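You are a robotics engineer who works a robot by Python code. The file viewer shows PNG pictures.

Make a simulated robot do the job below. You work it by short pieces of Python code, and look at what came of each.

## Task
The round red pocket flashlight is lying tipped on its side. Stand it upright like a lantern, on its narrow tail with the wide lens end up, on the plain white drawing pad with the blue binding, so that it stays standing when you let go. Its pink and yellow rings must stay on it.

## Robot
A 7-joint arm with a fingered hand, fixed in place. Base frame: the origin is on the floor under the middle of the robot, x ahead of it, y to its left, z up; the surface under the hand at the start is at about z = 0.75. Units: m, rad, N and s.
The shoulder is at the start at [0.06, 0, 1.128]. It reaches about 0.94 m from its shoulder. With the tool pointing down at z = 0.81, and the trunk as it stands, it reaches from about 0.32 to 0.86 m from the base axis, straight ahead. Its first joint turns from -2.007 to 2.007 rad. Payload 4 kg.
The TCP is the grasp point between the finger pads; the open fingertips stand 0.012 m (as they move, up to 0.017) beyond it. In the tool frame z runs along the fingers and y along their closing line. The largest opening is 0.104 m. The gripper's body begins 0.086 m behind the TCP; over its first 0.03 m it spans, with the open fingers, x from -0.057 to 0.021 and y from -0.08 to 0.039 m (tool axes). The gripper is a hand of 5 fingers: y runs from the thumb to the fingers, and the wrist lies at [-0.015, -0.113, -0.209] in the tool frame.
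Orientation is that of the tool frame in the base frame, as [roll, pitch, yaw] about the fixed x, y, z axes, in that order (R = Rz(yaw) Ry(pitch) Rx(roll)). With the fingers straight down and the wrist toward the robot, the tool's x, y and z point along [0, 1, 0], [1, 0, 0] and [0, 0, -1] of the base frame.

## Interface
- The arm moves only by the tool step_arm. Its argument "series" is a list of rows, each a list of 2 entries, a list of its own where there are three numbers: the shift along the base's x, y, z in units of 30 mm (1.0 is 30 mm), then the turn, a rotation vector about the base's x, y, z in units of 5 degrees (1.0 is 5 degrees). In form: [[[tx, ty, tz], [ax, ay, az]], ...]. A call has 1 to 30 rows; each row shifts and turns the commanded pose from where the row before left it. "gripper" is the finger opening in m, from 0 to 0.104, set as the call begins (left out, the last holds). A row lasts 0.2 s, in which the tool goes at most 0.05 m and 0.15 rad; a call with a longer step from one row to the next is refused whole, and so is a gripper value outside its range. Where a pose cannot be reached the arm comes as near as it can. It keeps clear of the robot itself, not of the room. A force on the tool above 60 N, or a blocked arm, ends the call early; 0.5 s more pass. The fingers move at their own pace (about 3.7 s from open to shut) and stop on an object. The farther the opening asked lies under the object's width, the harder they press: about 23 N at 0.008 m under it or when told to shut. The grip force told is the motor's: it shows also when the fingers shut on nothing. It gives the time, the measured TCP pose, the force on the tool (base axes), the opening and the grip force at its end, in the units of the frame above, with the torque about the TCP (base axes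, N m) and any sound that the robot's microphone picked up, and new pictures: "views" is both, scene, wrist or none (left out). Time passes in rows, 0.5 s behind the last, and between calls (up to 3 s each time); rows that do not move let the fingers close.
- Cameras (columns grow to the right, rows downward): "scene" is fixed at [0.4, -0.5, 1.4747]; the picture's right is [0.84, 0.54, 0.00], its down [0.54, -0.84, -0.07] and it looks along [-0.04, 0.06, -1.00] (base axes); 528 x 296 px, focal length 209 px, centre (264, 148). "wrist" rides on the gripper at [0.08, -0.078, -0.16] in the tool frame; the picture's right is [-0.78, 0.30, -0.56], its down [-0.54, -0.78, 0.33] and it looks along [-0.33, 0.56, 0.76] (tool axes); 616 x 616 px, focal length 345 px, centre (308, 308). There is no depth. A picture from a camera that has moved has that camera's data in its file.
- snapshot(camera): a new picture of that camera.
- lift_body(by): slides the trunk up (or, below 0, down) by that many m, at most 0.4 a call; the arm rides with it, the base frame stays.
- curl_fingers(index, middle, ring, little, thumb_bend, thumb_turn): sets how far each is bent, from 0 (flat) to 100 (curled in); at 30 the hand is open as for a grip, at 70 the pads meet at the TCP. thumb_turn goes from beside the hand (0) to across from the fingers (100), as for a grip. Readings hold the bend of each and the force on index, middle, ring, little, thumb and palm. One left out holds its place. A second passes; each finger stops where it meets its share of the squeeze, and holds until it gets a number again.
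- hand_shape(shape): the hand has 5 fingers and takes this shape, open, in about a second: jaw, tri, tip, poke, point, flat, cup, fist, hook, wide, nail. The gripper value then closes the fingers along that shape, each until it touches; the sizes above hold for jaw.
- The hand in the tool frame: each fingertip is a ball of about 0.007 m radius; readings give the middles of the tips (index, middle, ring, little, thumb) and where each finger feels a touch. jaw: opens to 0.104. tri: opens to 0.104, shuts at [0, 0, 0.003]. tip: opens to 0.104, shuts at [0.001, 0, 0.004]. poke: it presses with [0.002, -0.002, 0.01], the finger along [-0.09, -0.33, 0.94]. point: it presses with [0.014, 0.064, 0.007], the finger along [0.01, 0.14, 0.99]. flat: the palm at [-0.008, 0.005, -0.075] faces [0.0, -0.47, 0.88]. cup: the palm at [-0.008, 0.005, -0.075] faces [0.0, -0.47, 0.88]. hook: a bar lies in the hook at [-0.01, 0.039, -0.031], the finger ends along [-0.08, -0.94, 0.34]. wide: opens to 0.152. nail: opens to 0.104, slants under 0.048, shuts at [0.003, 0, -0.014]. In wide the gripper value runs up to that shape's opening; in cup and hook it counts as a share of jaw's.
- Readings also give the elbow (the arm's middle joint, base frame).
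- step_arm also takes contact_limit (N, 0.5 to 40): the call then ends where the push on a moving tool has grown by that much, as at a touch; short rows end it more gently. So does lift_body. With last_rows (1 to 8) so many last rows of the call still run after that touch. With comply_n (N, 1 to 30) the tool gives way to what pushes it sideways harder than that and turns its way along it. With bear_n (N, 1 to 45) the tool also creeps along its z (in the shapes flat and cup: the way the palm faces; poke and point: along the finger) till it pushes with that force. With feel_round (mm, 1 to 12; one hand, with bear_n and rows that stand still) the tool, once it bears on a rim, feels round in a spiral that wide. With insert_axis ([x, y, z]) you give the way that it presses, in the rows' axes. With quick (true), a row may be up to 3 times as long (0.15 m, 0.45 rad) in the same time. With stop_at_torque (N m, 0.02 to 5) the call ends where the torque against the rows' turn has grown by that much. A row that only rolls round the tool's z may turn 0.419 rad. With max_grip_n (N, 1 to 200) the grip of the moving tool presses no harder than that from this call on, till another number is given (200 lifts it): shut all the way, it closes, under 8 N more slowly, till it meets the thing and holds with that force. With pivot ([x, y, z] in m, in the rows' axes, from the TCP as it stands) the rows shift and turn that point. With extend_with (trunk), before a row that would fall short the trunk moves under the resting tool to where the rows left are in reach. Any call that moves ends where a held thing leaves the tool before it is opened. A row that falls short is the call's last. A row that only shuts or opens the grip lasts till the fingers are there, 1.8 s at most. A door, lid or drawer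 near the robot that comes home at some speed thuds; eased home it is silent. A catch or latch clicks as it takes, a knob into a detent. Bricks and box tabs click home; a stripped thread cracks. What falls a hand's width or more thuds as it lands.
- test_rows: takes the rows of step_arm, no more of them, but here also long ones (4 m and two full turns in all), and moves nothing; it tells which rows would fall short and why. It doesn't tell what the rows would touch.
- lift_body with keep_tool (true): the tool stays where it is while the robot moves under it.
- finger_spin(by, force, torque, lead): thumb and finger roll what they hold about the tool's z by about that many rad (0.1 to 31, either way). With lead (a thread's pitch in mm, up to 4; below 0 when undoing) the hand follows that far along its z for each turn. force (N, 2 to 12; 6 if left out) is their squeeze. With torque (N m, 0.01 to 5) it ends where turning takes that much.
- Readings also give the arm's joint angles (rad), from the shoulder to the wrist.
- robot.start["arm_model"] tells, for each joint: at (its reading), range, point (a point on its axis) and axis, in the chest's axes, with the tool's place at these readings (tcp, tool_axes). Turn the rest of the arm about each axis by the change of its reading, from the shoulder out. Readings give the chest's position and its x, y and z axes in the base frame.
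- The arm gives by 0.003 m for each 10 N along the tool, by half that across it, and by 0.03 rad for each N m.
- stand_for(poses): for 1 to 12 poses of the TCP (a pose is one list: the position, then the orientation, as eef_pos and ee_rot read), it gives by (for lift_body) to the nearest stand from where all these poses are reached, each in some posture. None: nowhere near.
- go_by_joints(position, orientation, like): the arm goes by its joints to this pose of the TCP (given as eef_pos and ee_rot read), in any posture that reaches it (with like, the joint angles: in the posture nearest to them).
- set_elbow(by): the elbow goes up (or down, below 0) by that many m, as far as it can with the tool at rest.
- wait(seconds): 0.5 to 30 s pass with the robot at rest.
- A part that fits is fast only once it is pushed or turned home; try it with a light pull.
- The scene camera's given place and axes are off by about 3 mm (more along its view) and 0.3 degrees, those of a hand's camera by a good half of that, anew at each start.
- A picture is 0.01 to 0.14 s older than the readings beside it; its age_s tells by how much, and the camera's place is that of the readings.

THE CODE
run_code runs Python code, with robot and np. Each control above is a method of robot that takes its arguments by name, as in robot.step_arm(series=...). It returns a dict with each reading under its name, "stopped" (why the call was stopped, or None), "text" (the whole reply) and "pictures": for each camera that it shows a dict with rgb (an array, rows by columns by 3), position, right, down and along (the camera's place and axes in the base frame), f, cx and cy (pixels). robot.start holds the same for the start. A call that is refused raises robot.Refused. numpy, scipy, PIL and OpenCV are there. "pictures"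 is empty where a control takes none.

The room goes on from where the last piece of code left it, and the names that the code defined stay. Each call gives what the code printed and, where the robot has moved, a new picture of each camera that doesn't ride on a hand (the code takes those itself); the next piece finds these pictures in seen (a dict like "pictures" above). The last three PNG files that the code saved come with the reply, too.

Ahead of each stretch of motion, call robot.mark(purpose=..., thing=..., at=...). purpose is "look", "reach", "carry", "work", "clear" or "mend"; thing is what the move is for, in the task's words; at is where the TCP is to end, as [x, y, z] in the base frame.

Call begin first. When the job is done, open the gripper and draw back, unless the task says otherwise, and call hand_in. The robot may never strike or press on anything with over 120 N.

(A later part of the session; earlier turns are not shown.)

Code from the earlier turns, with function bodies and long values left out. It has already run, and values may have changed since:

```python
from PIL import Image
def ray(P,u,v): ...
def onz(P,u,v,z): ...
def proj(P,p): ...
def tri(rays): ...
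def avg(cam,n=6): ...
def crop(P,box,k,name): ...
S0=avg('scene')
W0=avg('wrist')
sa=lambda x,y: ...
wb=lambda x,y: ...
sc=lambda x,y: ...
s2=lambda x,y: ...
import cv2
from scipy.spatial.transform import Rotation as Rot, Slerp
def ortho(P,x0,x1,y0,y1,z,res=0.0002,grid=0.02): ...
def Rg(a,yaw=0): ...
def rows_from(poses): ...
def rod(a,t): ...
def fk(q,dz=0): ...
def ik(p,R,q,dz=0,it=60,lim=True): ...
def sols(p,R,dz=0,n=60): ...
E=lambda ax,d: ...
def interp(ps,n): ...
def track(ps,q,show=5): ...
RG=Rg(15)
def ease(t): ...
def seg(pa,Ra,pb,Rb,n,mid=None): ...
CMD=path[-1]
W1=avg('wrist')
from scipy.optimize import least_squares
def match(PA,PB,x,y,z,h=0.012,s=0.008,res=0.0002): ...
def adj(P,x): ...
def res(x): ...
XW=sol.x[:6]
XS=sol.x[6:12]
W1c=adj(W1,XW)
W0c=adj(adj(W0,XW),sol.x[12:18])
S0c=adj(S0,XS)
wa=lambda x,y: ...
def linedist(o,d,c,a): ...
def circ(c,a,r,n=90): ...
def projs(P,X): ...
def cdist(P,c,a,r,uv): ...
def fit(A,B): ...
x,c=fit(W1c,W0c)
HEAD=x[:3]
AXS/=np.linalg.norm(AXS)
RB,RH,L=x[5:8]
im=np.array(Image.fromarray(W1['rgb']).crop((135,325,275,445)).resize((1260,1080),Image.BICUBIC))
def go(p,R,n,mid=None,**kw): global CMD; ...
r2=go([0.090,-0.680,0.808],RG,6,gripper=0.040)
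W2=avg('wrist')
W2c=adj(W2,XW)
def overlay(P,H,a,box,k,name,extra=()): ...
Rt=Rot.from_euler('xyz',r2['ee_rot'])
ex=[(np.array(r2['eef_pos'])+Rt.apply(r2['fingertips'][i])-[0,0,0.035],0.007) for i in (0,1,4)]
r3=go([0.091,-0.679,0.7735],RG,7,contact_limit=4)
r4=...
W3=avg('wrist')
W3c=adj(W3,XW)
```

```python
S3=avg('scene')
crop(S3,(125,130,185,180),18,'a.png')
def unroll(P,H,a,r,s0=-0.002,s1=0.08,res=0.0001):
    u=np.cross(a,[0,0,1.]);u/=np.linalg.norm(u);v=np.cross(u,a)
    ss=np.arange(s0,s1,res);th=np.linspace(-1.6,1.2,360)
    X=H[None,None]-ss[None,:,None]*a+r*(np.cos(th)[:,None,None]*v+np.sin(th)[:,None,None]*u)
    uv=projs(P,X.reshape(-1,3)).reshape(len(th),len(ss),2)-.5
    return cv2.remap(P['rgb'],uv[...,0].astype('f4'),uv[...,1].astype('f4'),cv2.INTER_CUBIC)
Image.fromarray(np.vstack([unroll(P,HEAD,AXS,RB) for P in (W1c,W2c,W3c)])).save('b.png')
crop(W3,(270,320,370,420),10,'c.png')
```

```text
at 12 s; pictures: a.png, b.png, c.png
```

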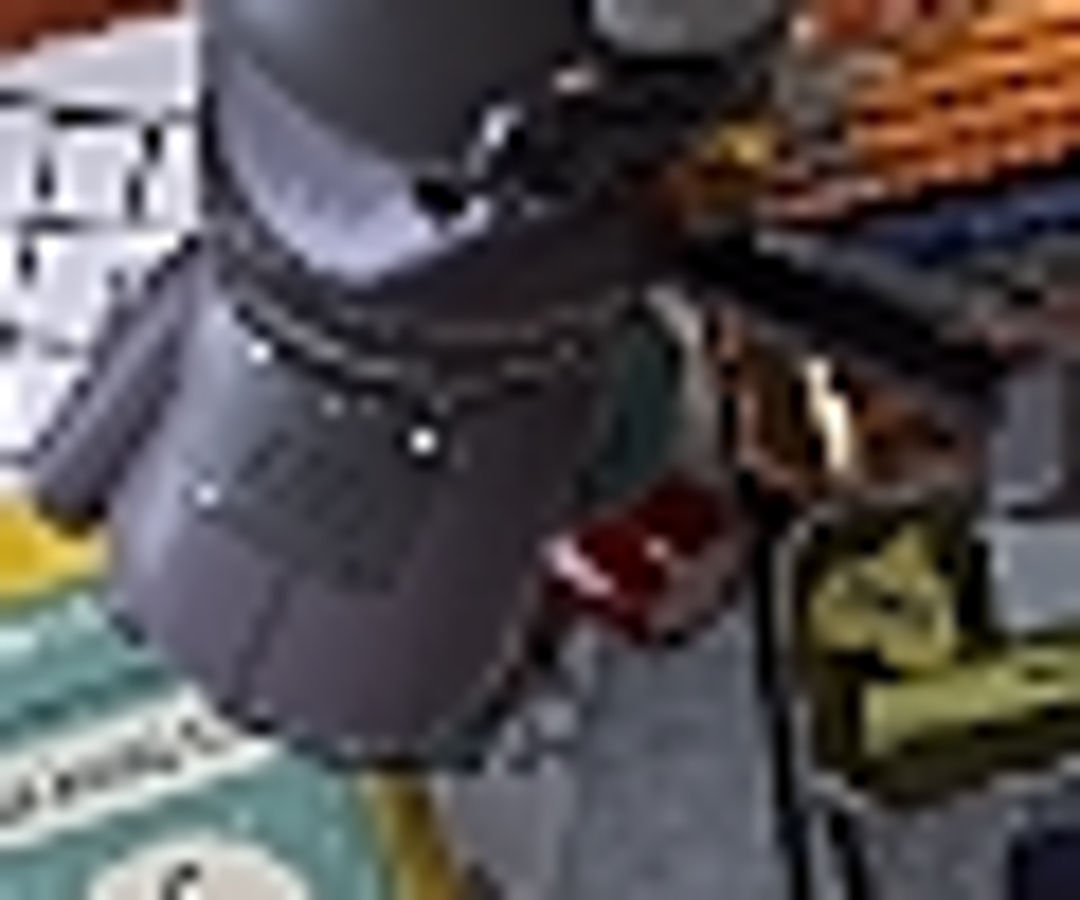

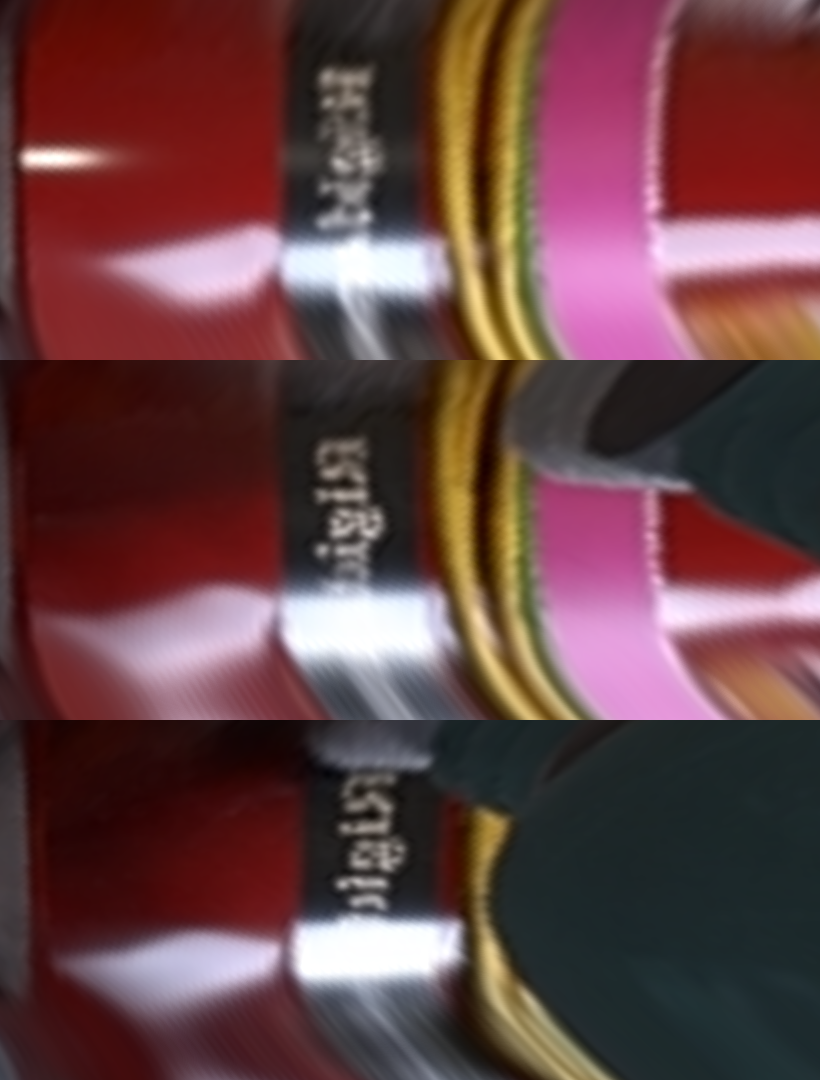

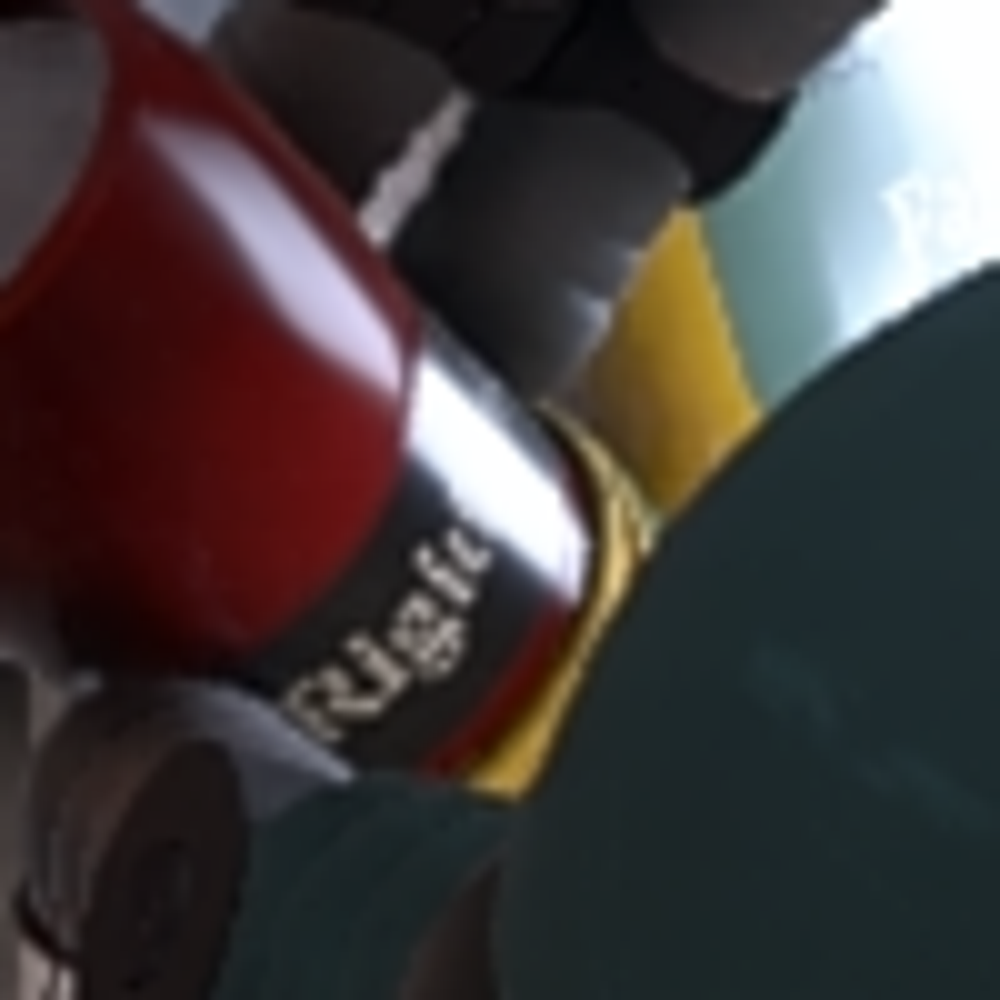

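```python
def gam(P,g=0.6):
    Q=dict(P);Q['rgb']=(255*(P['rgb']/255.)**g).astype(np.uint8);return Q
crop(gam(W2),(190,318,330,428),9,'a.png')
crop(gam(W3),(230,305,350,415),10,'b.png')
print('pad',tri([ray(S0c,*sc(745,190)),ray(W0c,707/2,397/2)]),tri([ray(S0c,*sc(662,851)),ray(W0c,853/2,461/2)]))
PADC=np.array([onz(S0c,*sc(*p),0.762) for p in [(303,122),(745,190),(660,888),(203,818)]]);print(PADC,PADC.mean(0))
qn=np.array(r4['joint angles'])
def track2(ps,q):
    qs=[];em=0
    for p,R in ps:
        q,e=ik(np.array(p),R,q);qs.append(q);em=max(em,e)
    return np.array(qs),em
for yawm,roll,yaw in ((35,-30,-10),(45,-30,-10),(40,-45,-10),(35,-45,-15),(45,-45,-15),(30,-50,-15),(40,-40,-5),(25,-55,-15)):
    Rm=E('z',yawm)*E('y',-10)*E('x',roll)*RG
    RF=E('z',yaw)*E('y',-90)*RG
    tail=np.array([0.585,-0.665,0.79]);am=(E('z',yawm)*E('y',-10)).apply([1,0,0])
    ps=[CMD,([0.091,-0.679,0.86],RG),(tail+am*0.056+[0,0,0.04],Rm),([0.585,-0.665,0.822],RF)]
    qs,em=track2(interp(ps,[5,25,20]),qn)
    print((yawm,roll,yaw),'%.4f'%em,'min|q6| %.2f maxq7 %.2f minq4 %.2f'%(np.abs(qs[:,5]).min(),qs[:,6].max(),qs[:,3].min()),'travel',np.abs(np.diff(qs,axis=0)).sum(0).round(2),qs[30].round(2),qs[-1].round(2),fk(qs[30])[2][5])
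```

```text
pad (array([ 0.6389, -0.5522,  0.7612]), [0.00036621053736417557, 0.0003662105373641402]) (array([ 0.727 , -0.7472,  0.7624]), [0.0003579020312463283, 0.00035790203124654615])
[[ 0.5023 -0.6136  0.762 ]
 [ 0.6385 -0.5525  0.762 ]
 [ 0.7329 -0.7572  0.762 ]
 [ 0.5955 -0.8193  0.762 ]] [ 0.6173 -0.6856  0.762 ]
(35, -30, -10) 0.0000 min|q6| 0.02 maxq7 2.53 minq4 0.53 travel [0.81 0.89 1.81 1.12 2.41 1.44 1.39] [ 0.62  1.6  -0.6   0.53 -1.13  0.16  1.82] [ 0.7   1.92 -1.3   0.54  0.37 -0.47  2.43] [ 0.5294 -0.4582  0.9664]
(45, -30, -10) 0.0000 min|q6| 0.15 maxq7 2.53 minq4 0.54 travel [0.79 0.85 1.24 0.94 1.97 0.96 1.46] [ 0.53  1.65 -1.03  0.67 -0.52 -0.19  1.57] [ 0.81  1.76 -0.63  0.54  0.02 -0.51  2.03] [ 0.4943 -0.471   0.9664]
(40, -45, -10) 0.0000 min|q6| 0.01 maxq7 2.53 minq4 0.54 travel [1.01 1.3  2.38 1.05 2.53 1.4  1.69] [ 0.45  2.06 -1.97  0.68  0.41 -0.01  1.75] [ 0.7   1.92 -1.29  0.54  0.37 -0.48  2.42] [ 0.5032 -0.4387  0.9111]
(35, -45, -15) 0.0000 min|q6| 0.00 maxq7 2.61 minq4 0.58 travel [0.96 1.11 1.69 1.09 2.61 1.43 1.64] [ 0.45  1.99 -1.83  0.59  0.    0.13  2.03] [ 0.64  2.04 -1.7   0.58  0.66 -0.33  2.61] [ 0.5233 -0.4324  0.9111]
(45, -45, -15) 0.0000 min|q6| 0.15 maxq7 2.53 minq4 0.58 travel [0.96 1.28 2.21 0.98 2.79 1.1  2.06] [ 0.43  2.01 -1.78  0.74  0.63 -0.19  1.34] [ 0.67  1.86 -1.1   0.58  0.43 -0.43  2.19] [ 0.4838 -0.4467  0.911 ]
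(30, -50, -15) 0.0000 min|q6| 0.00 maxq7 3.00 minq4 0.42 travel [1.08 1.23 1.89 1.39 2.74 1.83 1.87] [ 0.5   1.97 -1.77  0.42 -0.22  0.38  2.2 ] [ 0.7   2.17 -2.21  0.58  0.76 -0.24  3.  ] [ 0.5444 -0.422   0.8914]
(40, -40, -5) 0.0000 min|q6| 0.08 maxq7 2.53 minq4 0.46 travel [1.04 1.13 1.95 1.09 2.14 1.29 1.59] [ 0.43  1.92 -1.65  0.68  0.08 -0.08  1.72] [ 0.8   1.87 -1.08  0.46  0.11 -0.55  2.38] [ 0.5049 -0.4459  0.9302]
(25, -55, -15) 0.0105 min|q6| 0.01 maxq7 3.00 minq4 0.03 travel [1.4  1.18 1.82 2.13 2.75 2.52 1.82] [ 0.68  1.94 -1.59  0.03 -0.43  0.75  2.17] [ 0.7   2.17 -2.21  0.58  0.76 -0.24  3.  ] [ 0.5593 -0.4197  0.875 ]
at 12 s; pictures: a.png, b.png
```

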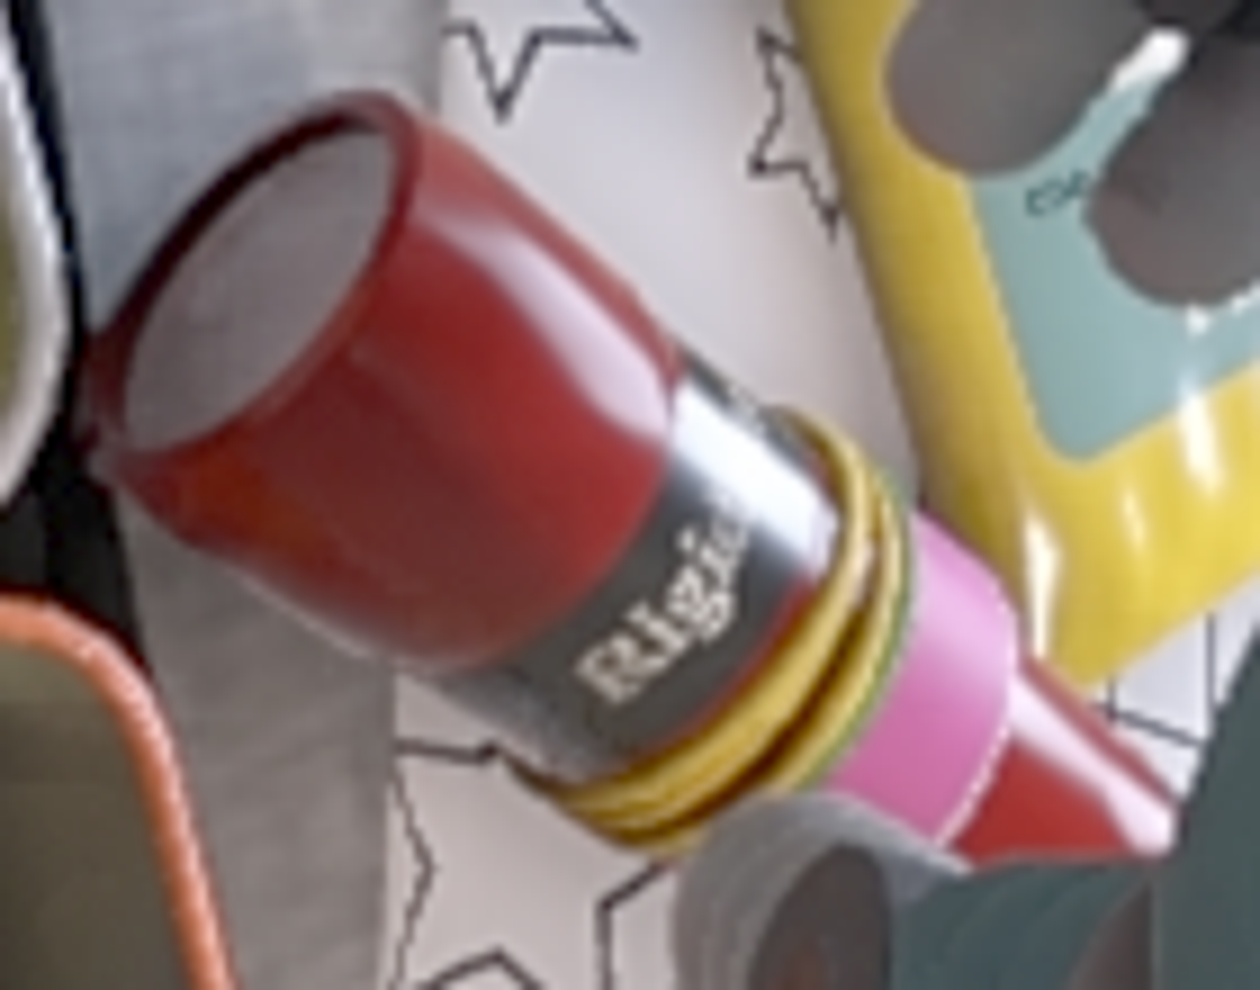

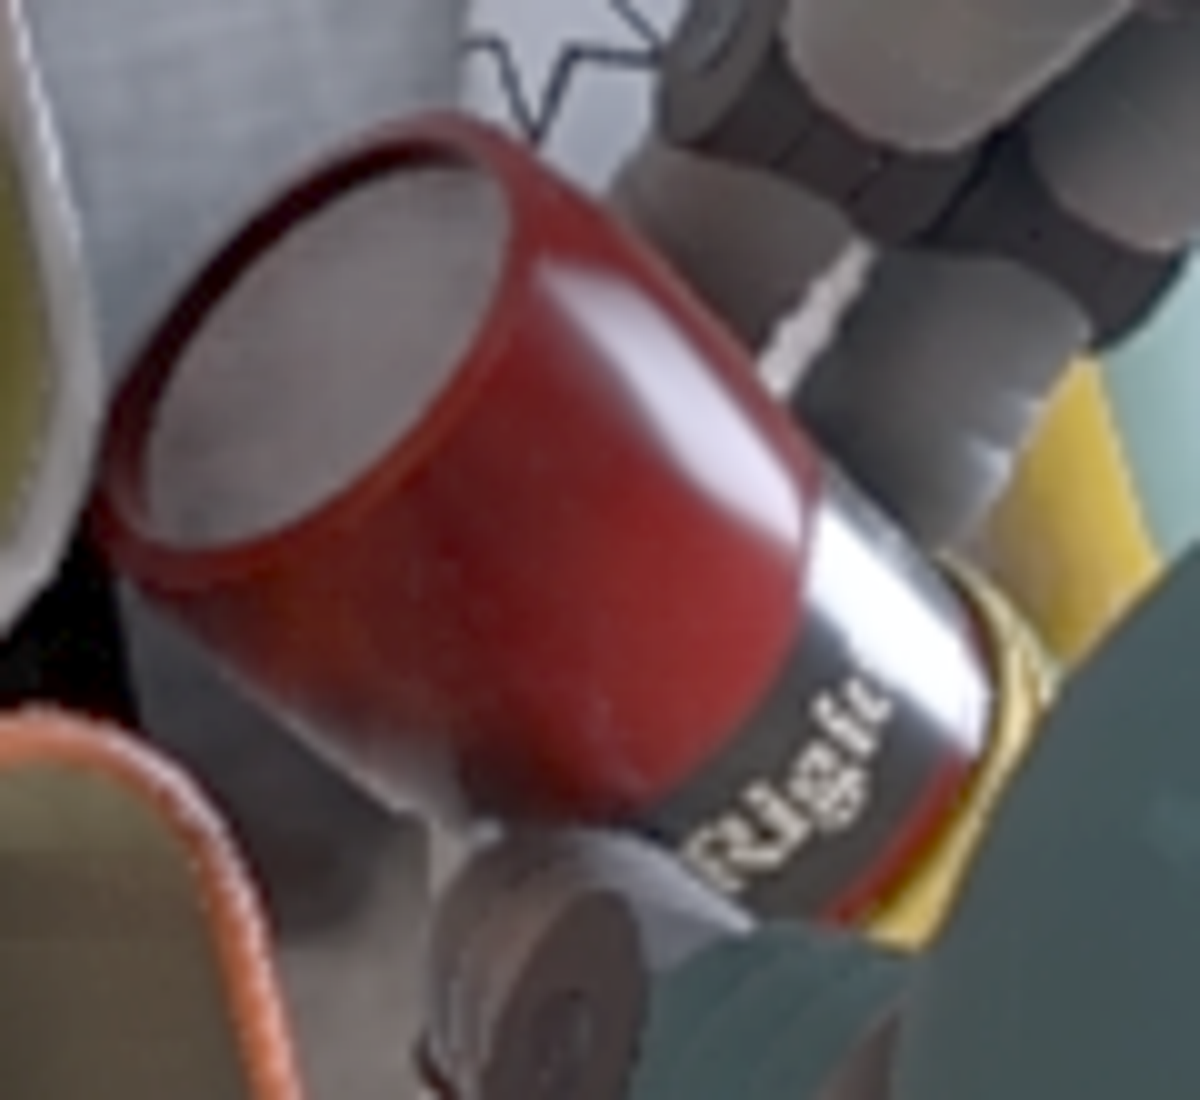

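```python
w2=lambda x,y:(190+x/9,318+y/9); w3=lambda x,y:(230+x/10,305+y/10)
D1=dict(P=W1c,body=[wa(*p) for p in [(410,665),(510,728),(785,862),(950,950),(620,362),(700,420),(945,602),(1095,725)]],
  inner=[wa(*p) for p in [(338,190),(315,280),(250,375),(180,445),(128,455),(165,312),(240,222),(310,180)]],
  b1=[wa(*p) for p in [(608,390),(585,470),(540,545),(480,610),(435,645)]],b2=[wa(*p) for p in [(720,550),(670,620),(610,685)]],
  tail=[wa(*p) for p in [(1112,790),(1085,875),(1030,935),(980,960)]],head=[wa(*p) for p in [(380,182),(480,250),(170,545),(270,600)]])
D2=dict(P=W2c,body=[w2(*p) for p in [(690,350),(760,405),(1030,655),(1170,805),(420,685),(490,735)]],
  inner=[w2(*p) for p in [(392,150),(375,235),(320,335),(250,405),(170,450),(115,440),(150,305),(220,205),(300,135),(360,113)]],
  b1=[w2(*p) for p in [(680,380),(665,465),(620,545),(560,615),(490,660)]],b2=[w2(*p) for p in [(795,590),(745,670),(680,735)]],head=[w2(*p) for p in [(430,112),(540,202),(150,520),(290,620)]])
D0=dict(P=W0c,body=[wb(*p) for p in [(360,1000),(408,800),(462,550),(492,445),(568,1060),(615,880),(672,630),(700,520)]],b1=[wb(*p) for p in [(540,450),(660,492)]],head=[wb(*p) for p in [(520,280),(507,360),(753,310),(738,390)]])
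D3=dict(P=W3c,body=[w3(*p) for p in [(835,465),(930,558)]],
  inner=[w3(*p) for p in [(510,205),(490,290),(440,375),(370,460),(290,522),(200,549),(135,515),(160,380),(235,265),(330,180),(430,140)]],
  b1=[w3(*p) for p in [(820,500),(805,590),(770,670),(710,750),(650,808)]],b2=[w3(*p) for p in [(945,762),(890,845),(830,908)]],head=[w3(*p) for p in [(520,140),(610,205),(180,640),(300,740)]])
def resid(D,c,a,sh):
    rb,rh,ri,s1,s2,Lx=sh;P=D['P'];o=[]
    k=P['f']/np.linalg.norm(c-P['position'])
    o+=[(linedist(*ray(P,*uv),c,a)-rb)*k for uv in D.get('body',[])]
    o+=[(linedist(*ray(P,*uv),c,a)-rh)*k for uv in D.get('head',[])]
    def cd(cc,r,uv):
        X=projs(P,circ(cc,a,r,240)).astype('f8');d=X[1:]-X[:-1];w=np.array(uv)-X[:-1]
        t=np.clip((w*d).sum(1)/(d*d).sum(1),0,1);e=np.linalg.norm(w-d*t[:,None],axis=1);i=e.argmin()
        return e[i]*np.sign(d[i,0]*w[i,1]-d[i,1]*w[i,0])
    o+=[cd(c,ri,uv) for uv in D.get('inner',[])]
    o+=[cd(c-a*s1,rb,uv) for uv in D.get('b1',[])]+[cd(c-a*s2,rb,uv) for uv in D.get('b2',[])]+[cd(c-a*Lx,rb-0.001,uv) for uv in D.get('tail',[])]
    return o
un=lambda v:np.array(v)/np.linalg.norm(v)
def f(x):
    a=un([1,x[3],x[4]]);o=list(x[11:]/0.0008)
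    for i,D in enumerate((D0,D1,D2)): o+=resid(D,x[:3]+x[11+3*i:14+3*i],a,x[5:11])
    return o
s=least_squares(f,np.r_[HEAD,0,0,0.013,0.015,0.0125,0.027,0.04,0.09,np.zeros(9)],x_scale='jac');print(s.x,s.cost)
SH=s.x[5:11];L=SH[5]
s3=least_squares(lambda x:resid(D3,x[:3],un([1,x[3],x[4]]),SH),s.x[:5],x_scale='jac');print(s3.x,s3.cost)
Rt=Rot.from_euler('xyz',r4['ee_rot']);HT=Rt.inv().apply(s3.x[:3]-r4['eef_pos']);AT=Rt.inv().apply(un([1,*s3.x[3:]]));print('in tool',HT,AT,'tail',HT-AT*L, 'at grip',HT-AT*0.032)
print('red box',tri([ray(S0c,1041/3,613/3),ray(W0c,724/2,238/2)]),tri([ray(S0c,992/3,411/3),ray(W0c,523/2,189/2)]))
print('yellow',tri([ray(S0c,1072/3,760/3),ray(W0c,823/2,264/2)]))
print('green',tri([ray(S0c,960/3,262/3),ray(W0c,264/2,120/2)]))
```

```text
[ 0.1228 -0.6792  0.7747 -0.0121  0.0304  0.0133  0.0151  0.0122  0.0259  0.0395  0.0886 -0.0001 -0.     -0.      0.0001 -0.      0.0001  0.      0.
 -0.    ] 28.001588628561436
[ 0.1212 -0.6787  0.7745 -0.0136  0.0143] 4.54457652266134
in tool [ 0.0289  0.0007 -0.0098] [ 0.96    0.0133 -0.2796] tail [-0.0562 -0.0004  0.015 ] at grip [-0.0018  0.0003 -0.0008]
red box (array([ 0.6656, -0.4684,  0.8676]), [0.0005169244389500128, 0.000516924438950086]) (array([ 0.5252, -0.3298,  0.867 ]), [0.0006635323741589669, 0.0006635323741590801])
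yellow (array([ 0.7585, -0.5677,  0.8709]), [0.0010455908725541345, 0.0010455908725542395])
green (array([ 0.4211, -0.2179,  0.8632]), [8.612927504906034e-05, 8.612927504899046e-05])
at 12 s; pictures: none, as the robot has not moved
```

```python
TT=HT-AT*L; ZP=0.762; SPOT=np.array([0.598,-0.672])
def align(a,b):
    a=un(a);b=un(b);n=np.cross(a,b);return Rot.from_rotvec(un(n)*np.arctan2(np.linalg.norm(n),a@b))
RL=align(RG.apply(AT),[1,0,0])*RG   # flashlight exactly along +x
def pose_at(R,gap,spot=None,zp=None):
    spot=SPOT if spot is None else spot;zp=ZP if zp is None else zp
    a=R.apply(AT);h=zp+gap+0.0133*np.sqrt(max(0,1-a[2]**2))
    return np.r_[spot,h]-R.apply(TT),R
def carry(Rm,n=30):
    P0=np.array(CMD[0]);P3=pose_at(Rm,0.035)[0];P1=P0+[0,0,0.14];P2=np.array([0.45,-0.655,0.89]);rv=(Rm*CMD[1].inv()).as_rotvec();out=[]
    for i in range(n+1):
        s=ease(i/n);p=(1-s)**3*P0+3*s*(1-s)**2*P1+3*s*s*(1-s)*P2+s**3*P3
        u=ease(np.clip((i-5)/(n-5),0,1));p[:2]=P0[:2]+(P3-P0)[:2]*u
        out.append((p,Rot.from_rotvec(rv*u)*CMD[1]))
    return out
def standup(Rm,RF,n=20):
    rv=(RF*Rm.inv()).as_rotvec()
    return [pose_at(Rot.from_rotvec(rv*ease(i/n))*Rm,0.005+0.03*(1-ease(min(1,i/7)))) for i in range(n+1)]
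hand=np.array([[x,y,z] for x in(-0.058,0.024) for y in (-0.06,0.05) for z in (-0.129,-0.035)])
for yawm,roll,yaw in ((45,-30,-15),(50,-30,-15),(50,-35,-12),(55,-30,-12)):
    Rm=E('z',yawm)*E('y',-6)*E('x',roll)*RL;RF=E('z',yaw)*E('y',-90)*RL
    pc=carry(Rm);pu=standup(Rm,RF);ps=pc+pu[1:]
    qs,em=track2(ps,qn)
    bd=lambda p:np.hypot(max(0,(0.19-p[0]-p[1])/1.414),max(0,p[2]-0.87))
    cam=min(bd(p+R.apply([0.08,-0.078,-0.16])) for p,R in ps);wr=min(bd(p+R.apply([-0.015,-0.113,-0.209])) for p,R in ps)
    low=min((p+R.apply(hand))[:,2].min() for p,R in pu)
    print((yawm,roll,yaw),'%.4f'%em,'min|q6| %.2f maxq7 %.2f minq4 %.2f'%(np.abs(qs[:,5]).min(),qs[:,6].max(),qs[:,3].min()),'cam %.3f wrist %.3f low %.3f'%(cam,wr,low),np.abs(np.diff(qs,axis=0)).sum(0).round(2))
    print(robot.test_rows(series=rows_from(ps[::2]))['text'].split('\n')[0])
```

```text
(45, -30, -15) 0.0000 min|q6| 0.03 maxq7 2.51 minq4 0.42 cam 0.035 wrist 0.121 low 0.778 [0.71 1.   1.27 1.13 2.41 0.9  1.37]
every row is in reach
(50, -30, -15) 0.0000 min|q6| 0.14 maxq7 2.51 minq4 0.46 cam 0.042 wrist 0.136 low 0.778 [0.74 0.99 1.21 1.06 2.17 0.76 1.55]
every row is in reach
(50, -35, -12) 0.0000 min|q6| 0.15 maxq7 2.51 minq4 0.44 cam 0.034 wrist 0.127 low 0.778 [0.87 1.12 1.6  1.1  2.12 0.78 1.98]
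every row is in reach
(55, -30, -12) 0.0000 min|q6| 0.17 maxq7 2.51 minq4 0.44 cam 0.053 wrist 0.152 low 0.778 [0.75 0.99 1.22 1.07 1.88 0.65 1.86]
every row is in reach
at 12 s; pictures: scene
```

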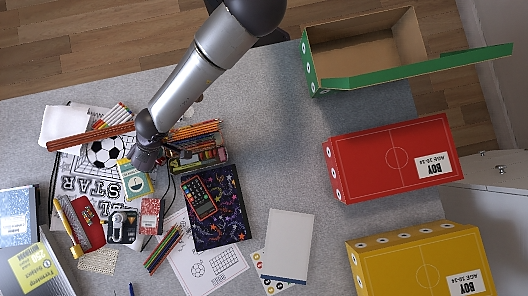

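```python
SPOT=np.array([0.582,-0.668])
for yawm,roll,yaw in ((45,-20,-12),(50,-20,-12),(55,-20,-12),(55,-22,-8),(60,-22,-10),(55,-25,-10),(55,-15,-10)):
    Rm=E('z',yawm)*E('y',-6)*E('x',roll)*RL;RF=E('z',yaw)*E('y',-90)*RL
    pc=carry(Rm);pu=standup(Rm,RF);ps=pc+pu[1:]
    qs,em=track2(ps,qn)
    cam=min(bd(p+R.apply([0.08,-0.078,-0.16])) for p,R in ps);wr=min(bd(p+R.apply([-0.015,-0.113,-0.209])) for p,R in ps)
    low=min((p+R.apply(hand))[:,2].min() for p,R in pu)
    print((yawm,roll,yaw),'%.4f'%em,'min|q6| %.2f maxq7 %.2f minq4 %.2f'%(np.abs(qs[:,5]).min(),qs[:,6].max(),qs[:,3].min()),'cam %.3f wrist %.3f low %.3f'%(cam,wr,low),np.abs(np.diff(qs,axis=0)).sum(0).round(2))
    print(robot.test_rows(series=rows_from(ps[::2]))['text'].split('\n')[0])
print(np.array([p for p,R in pc]))
```

```text
(45, -20, -12) 0.0000 min|q6| 0.10 maxq7 2.77 minq4 0.44 cam 0.060 wrist 0.150 low 0.778 [0.67 0.82 1.48 1.12 2.23 0.89 1.96]
every row is in reach
(50, -20, -12) 0.0000 min|q6| 0.12 maxq7 2.51 minq4 0.49 cam 0.066 wrist 0.162 low 0.778 [0.57 0.76 1.27 1.03 2.27 0.81 2.07]
every row is in reach
(55, -20, -12) 0.0000 min|q6| 0.18 maxq7 2.51 minq4 0.52 cam 0.073 wrist 0.175 low 0.778 [0.54 0.82 1.01 0.98 2.15 0.59 1.7 ]
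every row is in reach
(55, -22, -8) 0.0000 min|q6| 0.18 maxq7 2.51 minq4 0.52 cam 0.071 wrist 0.172 low 0.778 [0.64 0.88 1.01 0.96 1.78 0.64 1.54]
every row is in reach
(60, -22, -10) 0.0000 min|q6| 0.21 maxq7 2.51 minq4 0.55 cam 0.081 wrist 0.186 low 0.778 [0.57 0.9  1.02 0.94 1.77 0.52 1.57]
every row is in reach
(55, -25, -10) 0.0000 min|q6| 0.18 maxq7 2.51 minq4 0.55 cam 0.066 wrist 0.167 low 0.778 [0.69 0.91 1.06 0.95 1.71 0.66 1.69]
every row is in reach
(55, -15, -10) 0.0000 min|q6| 0.25 maxq7 2.51 minq4 0.42 cam 0.081 wrist 0.183 low 0.778 [0.63 0.8  1.33 1.12 1.78 0.58 1.53]
every row is in reach
[[ 0.091  -0.679   0.7735]
 [ 0.091  -0.679   0.7749]
 [ 0.091  -0.679   0.7788]
 [ 0.091  -0.679   0.7849]
 [ 0.091  -0.679   0.7928]
 [ 0.091  -0.679   0.802 ]
 [ 0.0934 -0.6787  0.812 ]
 [ 0.1005 -0.6779  0.8224]
 [ 0.1118 -0.6767  0.8327]
 [ 0.127  -0.675   0.8425]
 [ 0.1455 -0.6729  0.8514]
 [ 0.1671 -0.6705  0.8591]
 [ 0.1913 -0.6678  0.8654]
 [ 0.2177 -0.6649  0.8702]
 [ 0.2459 -0.6617  0.8734]
 [ 0.2755 -0.6584  0.8749]
 [ 0.3062 -0.655   0.8748]
 [ 0.3374 -0.6515  0.8731]
 [ 0.3688 -0.648   0.8702]
 [ 0.4001 -0.6445  0.866 ]
 [ 0.4307 -0.6411  0.861 ]
 [ 0.4603 -0.6378  0.8552]
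 [ 0.4886 -0.6347  0.8491]
 [ 0.515  -0.6317  0.8428]
 [ 0.5391 -0.629   0.8366]
 [ 0.5607 -0.6266  0.8307]
 [ 0.5793 -0.6246  0.8255]
 [ 0.5944 -0.6229  0.8211]
 [ 0.6057 -0.6216  0.8178]
 [ 0.6128 -0.6208  0.8157]
 [ 0.6152 -0.6205  0.815 ]]
at 12 s; pictures: scene
```

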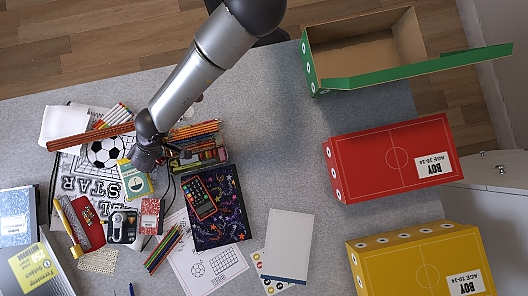

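```python
Rm=E('z',60)*E('y',-6)*E('x',-21)*RL;RF=E('z',-10)*E('y',-90)*RL
pc=carry(Rm)
t=robot.test_rows(series=rows_from(pc))['text'];print(t)
assert t.startswith('every')
robot.mark(purpose='carry',thing='red pocket flashlight',at=pose_at(RF,0)[0].round(4).tolist())
r5=robot.step_arm(series=rows_from(pc));CMD=pc[-1];print(r5['stopped'],r5['text']);print(CMD[0],CMD[1].as_euler('xyz'))
W5=avg('wrist');S5=avg('scene');W5c=adj(W5,XW);S5c=adj(S5,XS)
Image.fromarray(W5['rgb']).resize((1232,1232),Image.LANCZOS).save('w.png')
crop(S5,(100,110,380,296),5,'a.png')
crop(gam(W5),(230,305,350,415),10,'b.png')
```

```text
every row is in reach
fingertips at the last pose, as now bent (base frame): [[0.634, -0.623, 0.818], [0.623, -0.636, 0.821], [0.578, -0.614, 0.874], [0.57, -0.621, 0.881], [0.597, -0.611, 0.806]]
None time: 18.4
eef_pos: [0.6114, -0.6188, 0.8144]
ee_rot: [2.769, 0.167, 0.961]
contact_force: [0.8, -0.7, -0.2]
moment: [0.0, 0.01, 0.03]
width: 0.0258
grip_force: 14.1
shape: tri
bend: [59.0, 61.0, 100.0, 100.0, 61.0, 100.0]
finger forces: [6.8, 5.3, 0.1, 0.1, 12.3, 0.1]
fingertips: [[0.0083, 0.0205, 0.0035], [-0.0083, 0.019, 0.003], [-0.025, -0.0036, -0.0654], [-0.0373, -0.0062, -0.0708], [0.0016, -0.0178, 0.0031]]
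touch: [[0.0093, 0.0165, 0.0043], [-0.0114, 0.0153, 0.004], -, -, [0.0, -0.0128, 0.0029]]
joint angles: [0.738, 1.541, -0.515, 0.62, -1.194, -0.312, 1.415]
elbow: [0.3164, -0.2372, 1.1385]
joints allow a turn about the tool's z of: [1.222, -0.524]
trunk travel left (down, up): [-0.708, 0.282]
chest position: [0.0023, -0.0015, 1.1274]
chest axes: [[1.0, 0.0, -0.0017], [0.0, 1.0, 0.0013], [0.0017, -0.0013, 1.0]]
heard: snap
[ 0.6111 -0.6179  0.815 ] [2.7706 0.1646 0.9576]
at 18 s; pictures: scene, w.png, a.png, b.png
```

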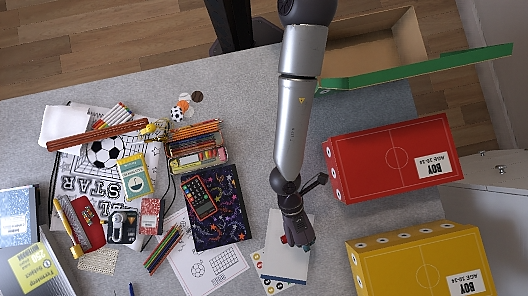

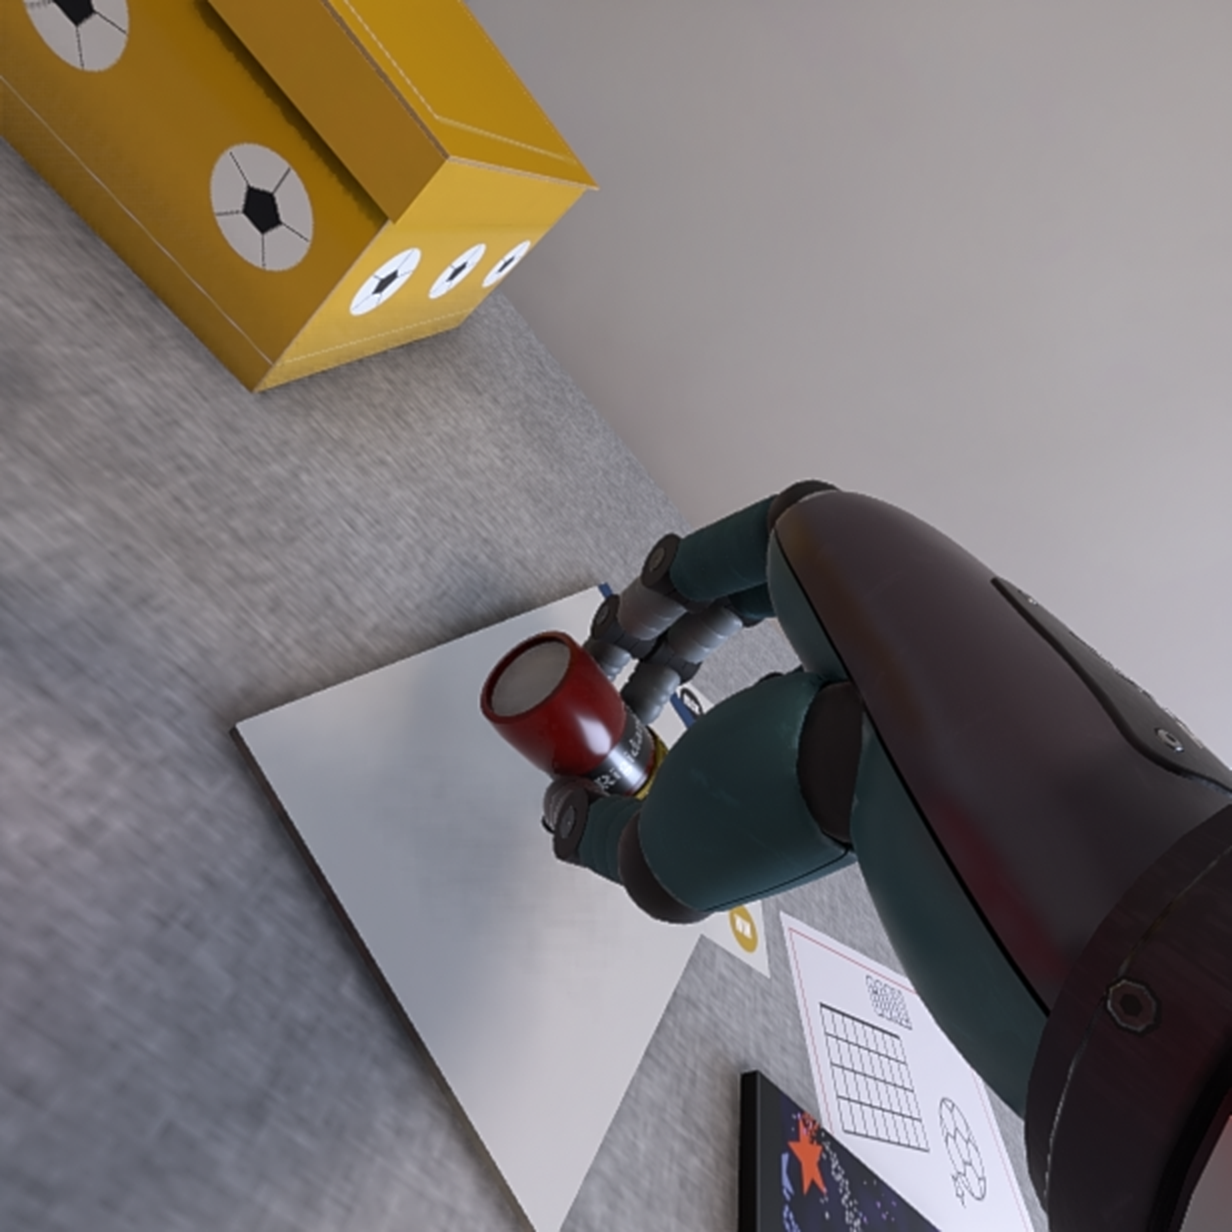

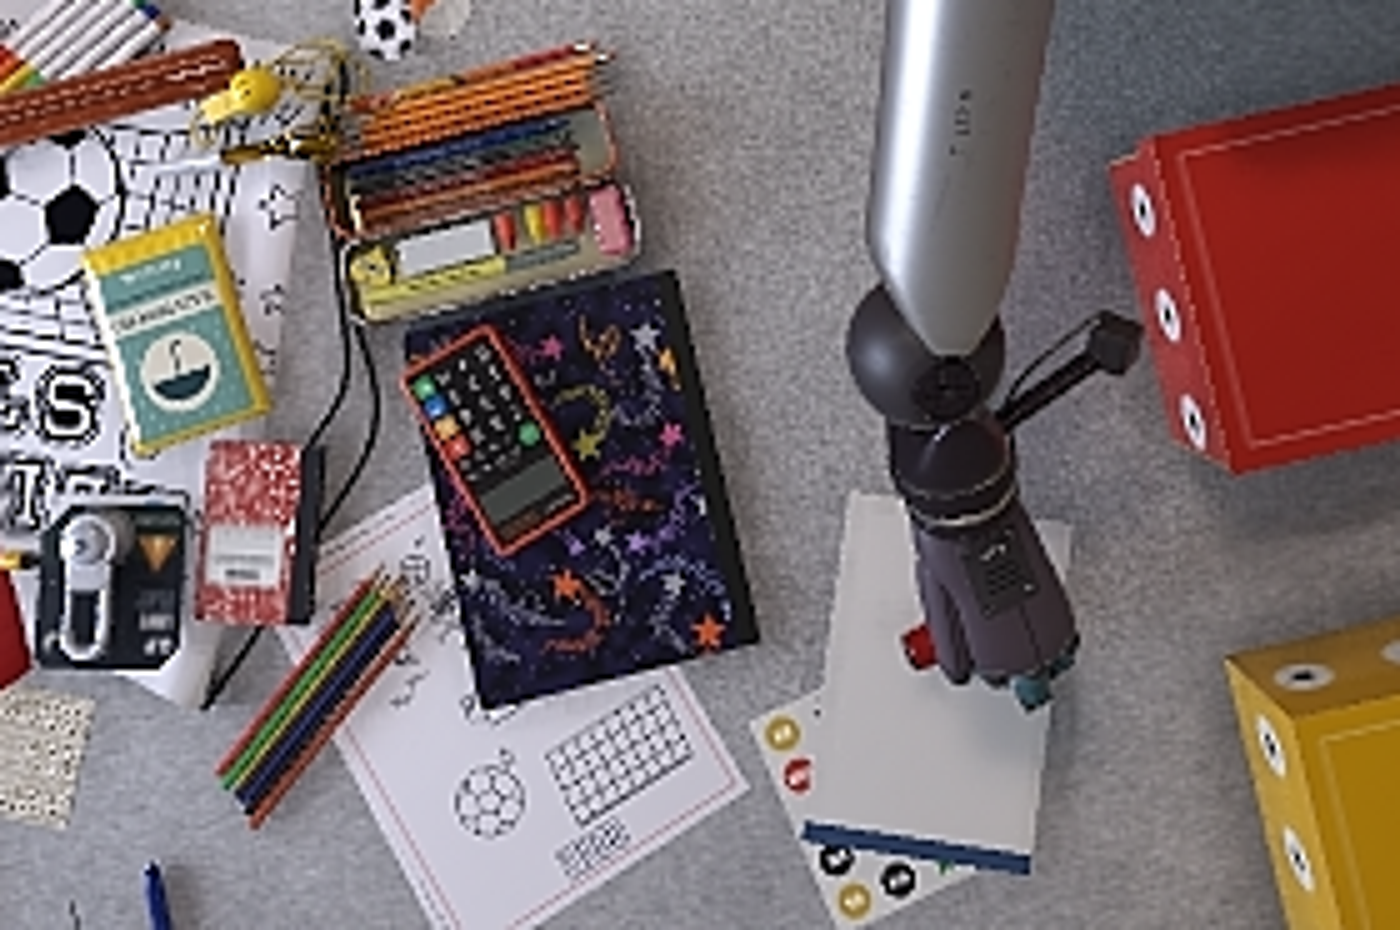

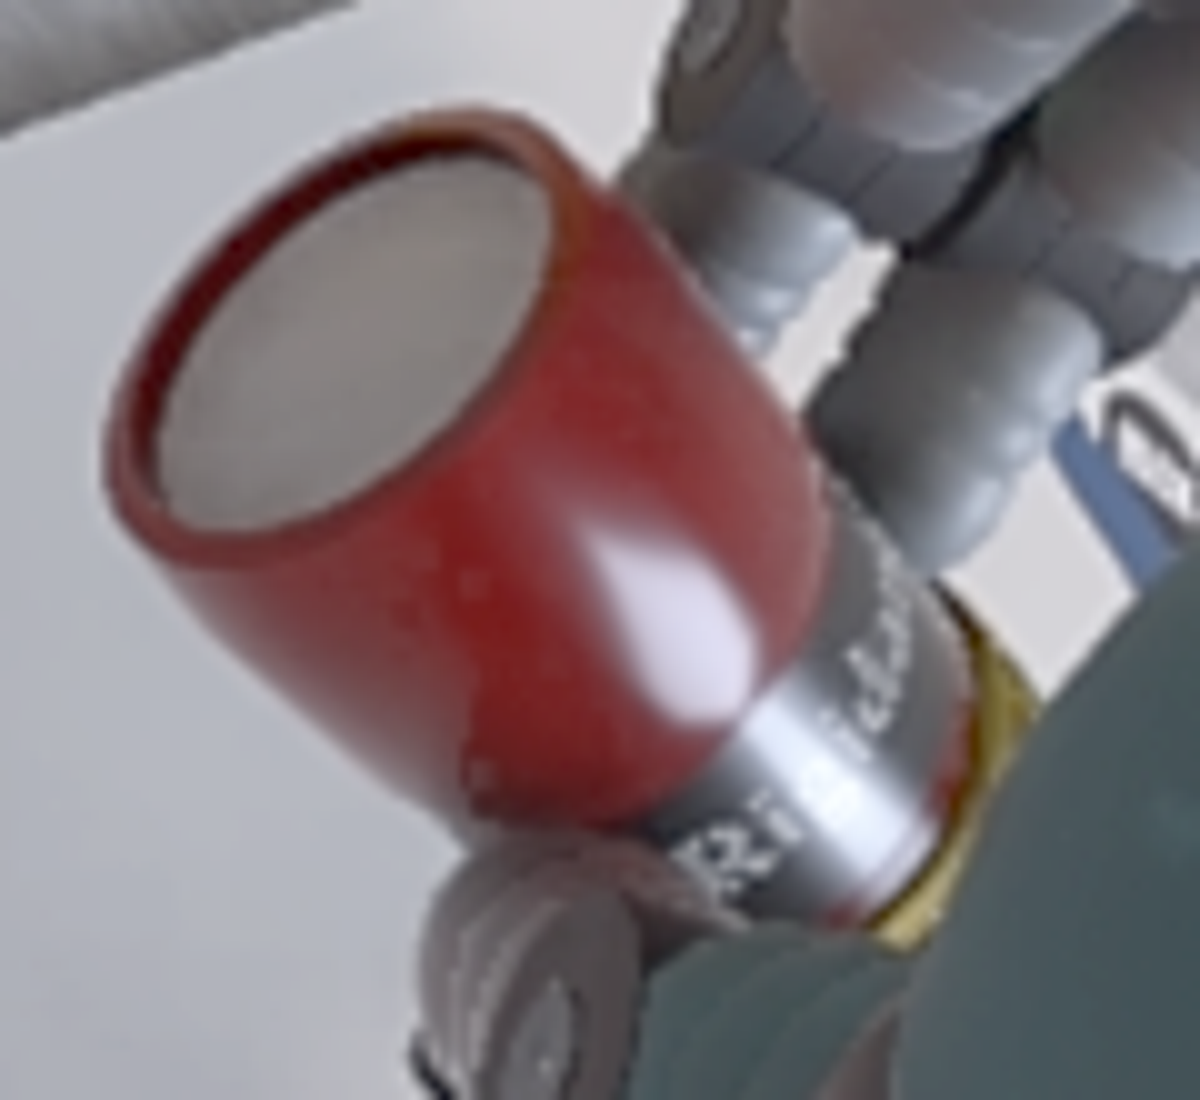

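```python
D5=dict(P=W5c,body=[w3(*p) for p in [(835,470),(880,527),(925,585)]],
  inner=[w3(*p) for p in [(553,215),(535,295),(480,380),(410,450),(320,510),(230,534),(150,495),(160,375),(235,260),(340,172),(450,133),(520,160)]],
  b1=[w3(*p) for p in [(832,520),(820,600),(785,675),(715,757),(650,812)]],b2=[w3(*p) for p in [(962,710),(935,800),(830,918)]],head=[w3(*p) for p in [(560,150),(630,215),(170,585),(290,710)]])
s5=least_squares(lambda x:resid(D5,x[:3],un([x[3],1,x[4]]),SH),np.r_[np.array(r5['eef_pos'])+Rm.apply(HT),0.55,0.1],x_scale='jac');print(s5.x,s5.cost)
Rt=Rot.from_euler('xyz',r5['ee_rot']);a5=un([s5.x[3],1,s5.x[4]]);HT5=Rt.inv().apply(s5.x[:3]-r5['eef_pos']);AT5=Rt.inv().apply(a5);print('in tool',HT5,AT5,'tail',HT5-AT5*L,'at grip',HT5-AT5*0.032)
overlay(S5c,s5.x[:3],a5,(270,215,320,260),22,'a.png')
overlay(W5c,s5.x[:3],a5,(230,305,380,455),8,'b.png')
print(tri([ray(S0c,*sc(745,190)),ray(W0c,707/2,397/2),ray(W5c,236/2,724/2)]))
print(tri([ray(S0c,*sc(662,851)),ray(W0c,853/2,461/2),ray(W5c,597/2,586/2)]))
for z in (0.758,0.76,0.762,0.764):
    A,B,C,Dd=[onz(W5c,u/2,v/2,z) for u,v in [(236,724),(606,583),(560,1228),(699,936)]]
    print(z,A,B,np.linalg.norm(A-B),np.linalg.norm(np.cross(C-A,un(B-A))),np.linalg.norm(np.cross(Dd-A,un(B-A))))
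d=np.abs(S5['rgb'].astype(int)-S0['rgb']).sum(2);Image.fromarray(np.clip(d*2,0,255).astype('u1')).resize((1584,888)).save('c.png')
```

```text
[ 0.6252 -0.5913  0.8211  0.574   0.2044] 4.981319857628051
in tool [ 0.0289  0.0002 -0.0125] [ 0.9381  0.0408 -0.3439] tail [-0.0542 -0.0034  0.018 ] at grip [-0.0011 -0.0011 -0.0015]
(array([ 0.639 , -0.5519,  0.7606]), [0.0006552726078370001, 0.000546490553487325, 0.0008681019357259654])
(array([ 0.7285, -0.7479,  0.76  ]), [0.00032076141188204147, 0.0014787048882673485, 0.0012239672612873575])
0.758 [ 0.6398 -0.5524  0.758 ] [ 0.7339 -0.7594  0.758 ] 0.22745911120317994 0.1503925852949234 0.15043958097738763
0.76 [ 0.6388 -0.5513  0.76  ] [ 0.7317 -0.7558  0.76  ] 0.22467508301235584 0.14855182721345012 0.14859824768349866
0.762 [ 0.6378 -0.5502  0.762 ] [ 0.7296 -0.7522  0.762 ] 0.22189105482153162 0.14671106913197676 0.1467569143896097
0.764 [ 0.6368 -0.5492  0.764 ] [ 0.7275 -0.7486  0.764 ] 0.21910702663070764 0.1448703110505035 0.14491558109572067
at 18 s; pictures: a.png, b.png, c.png
```

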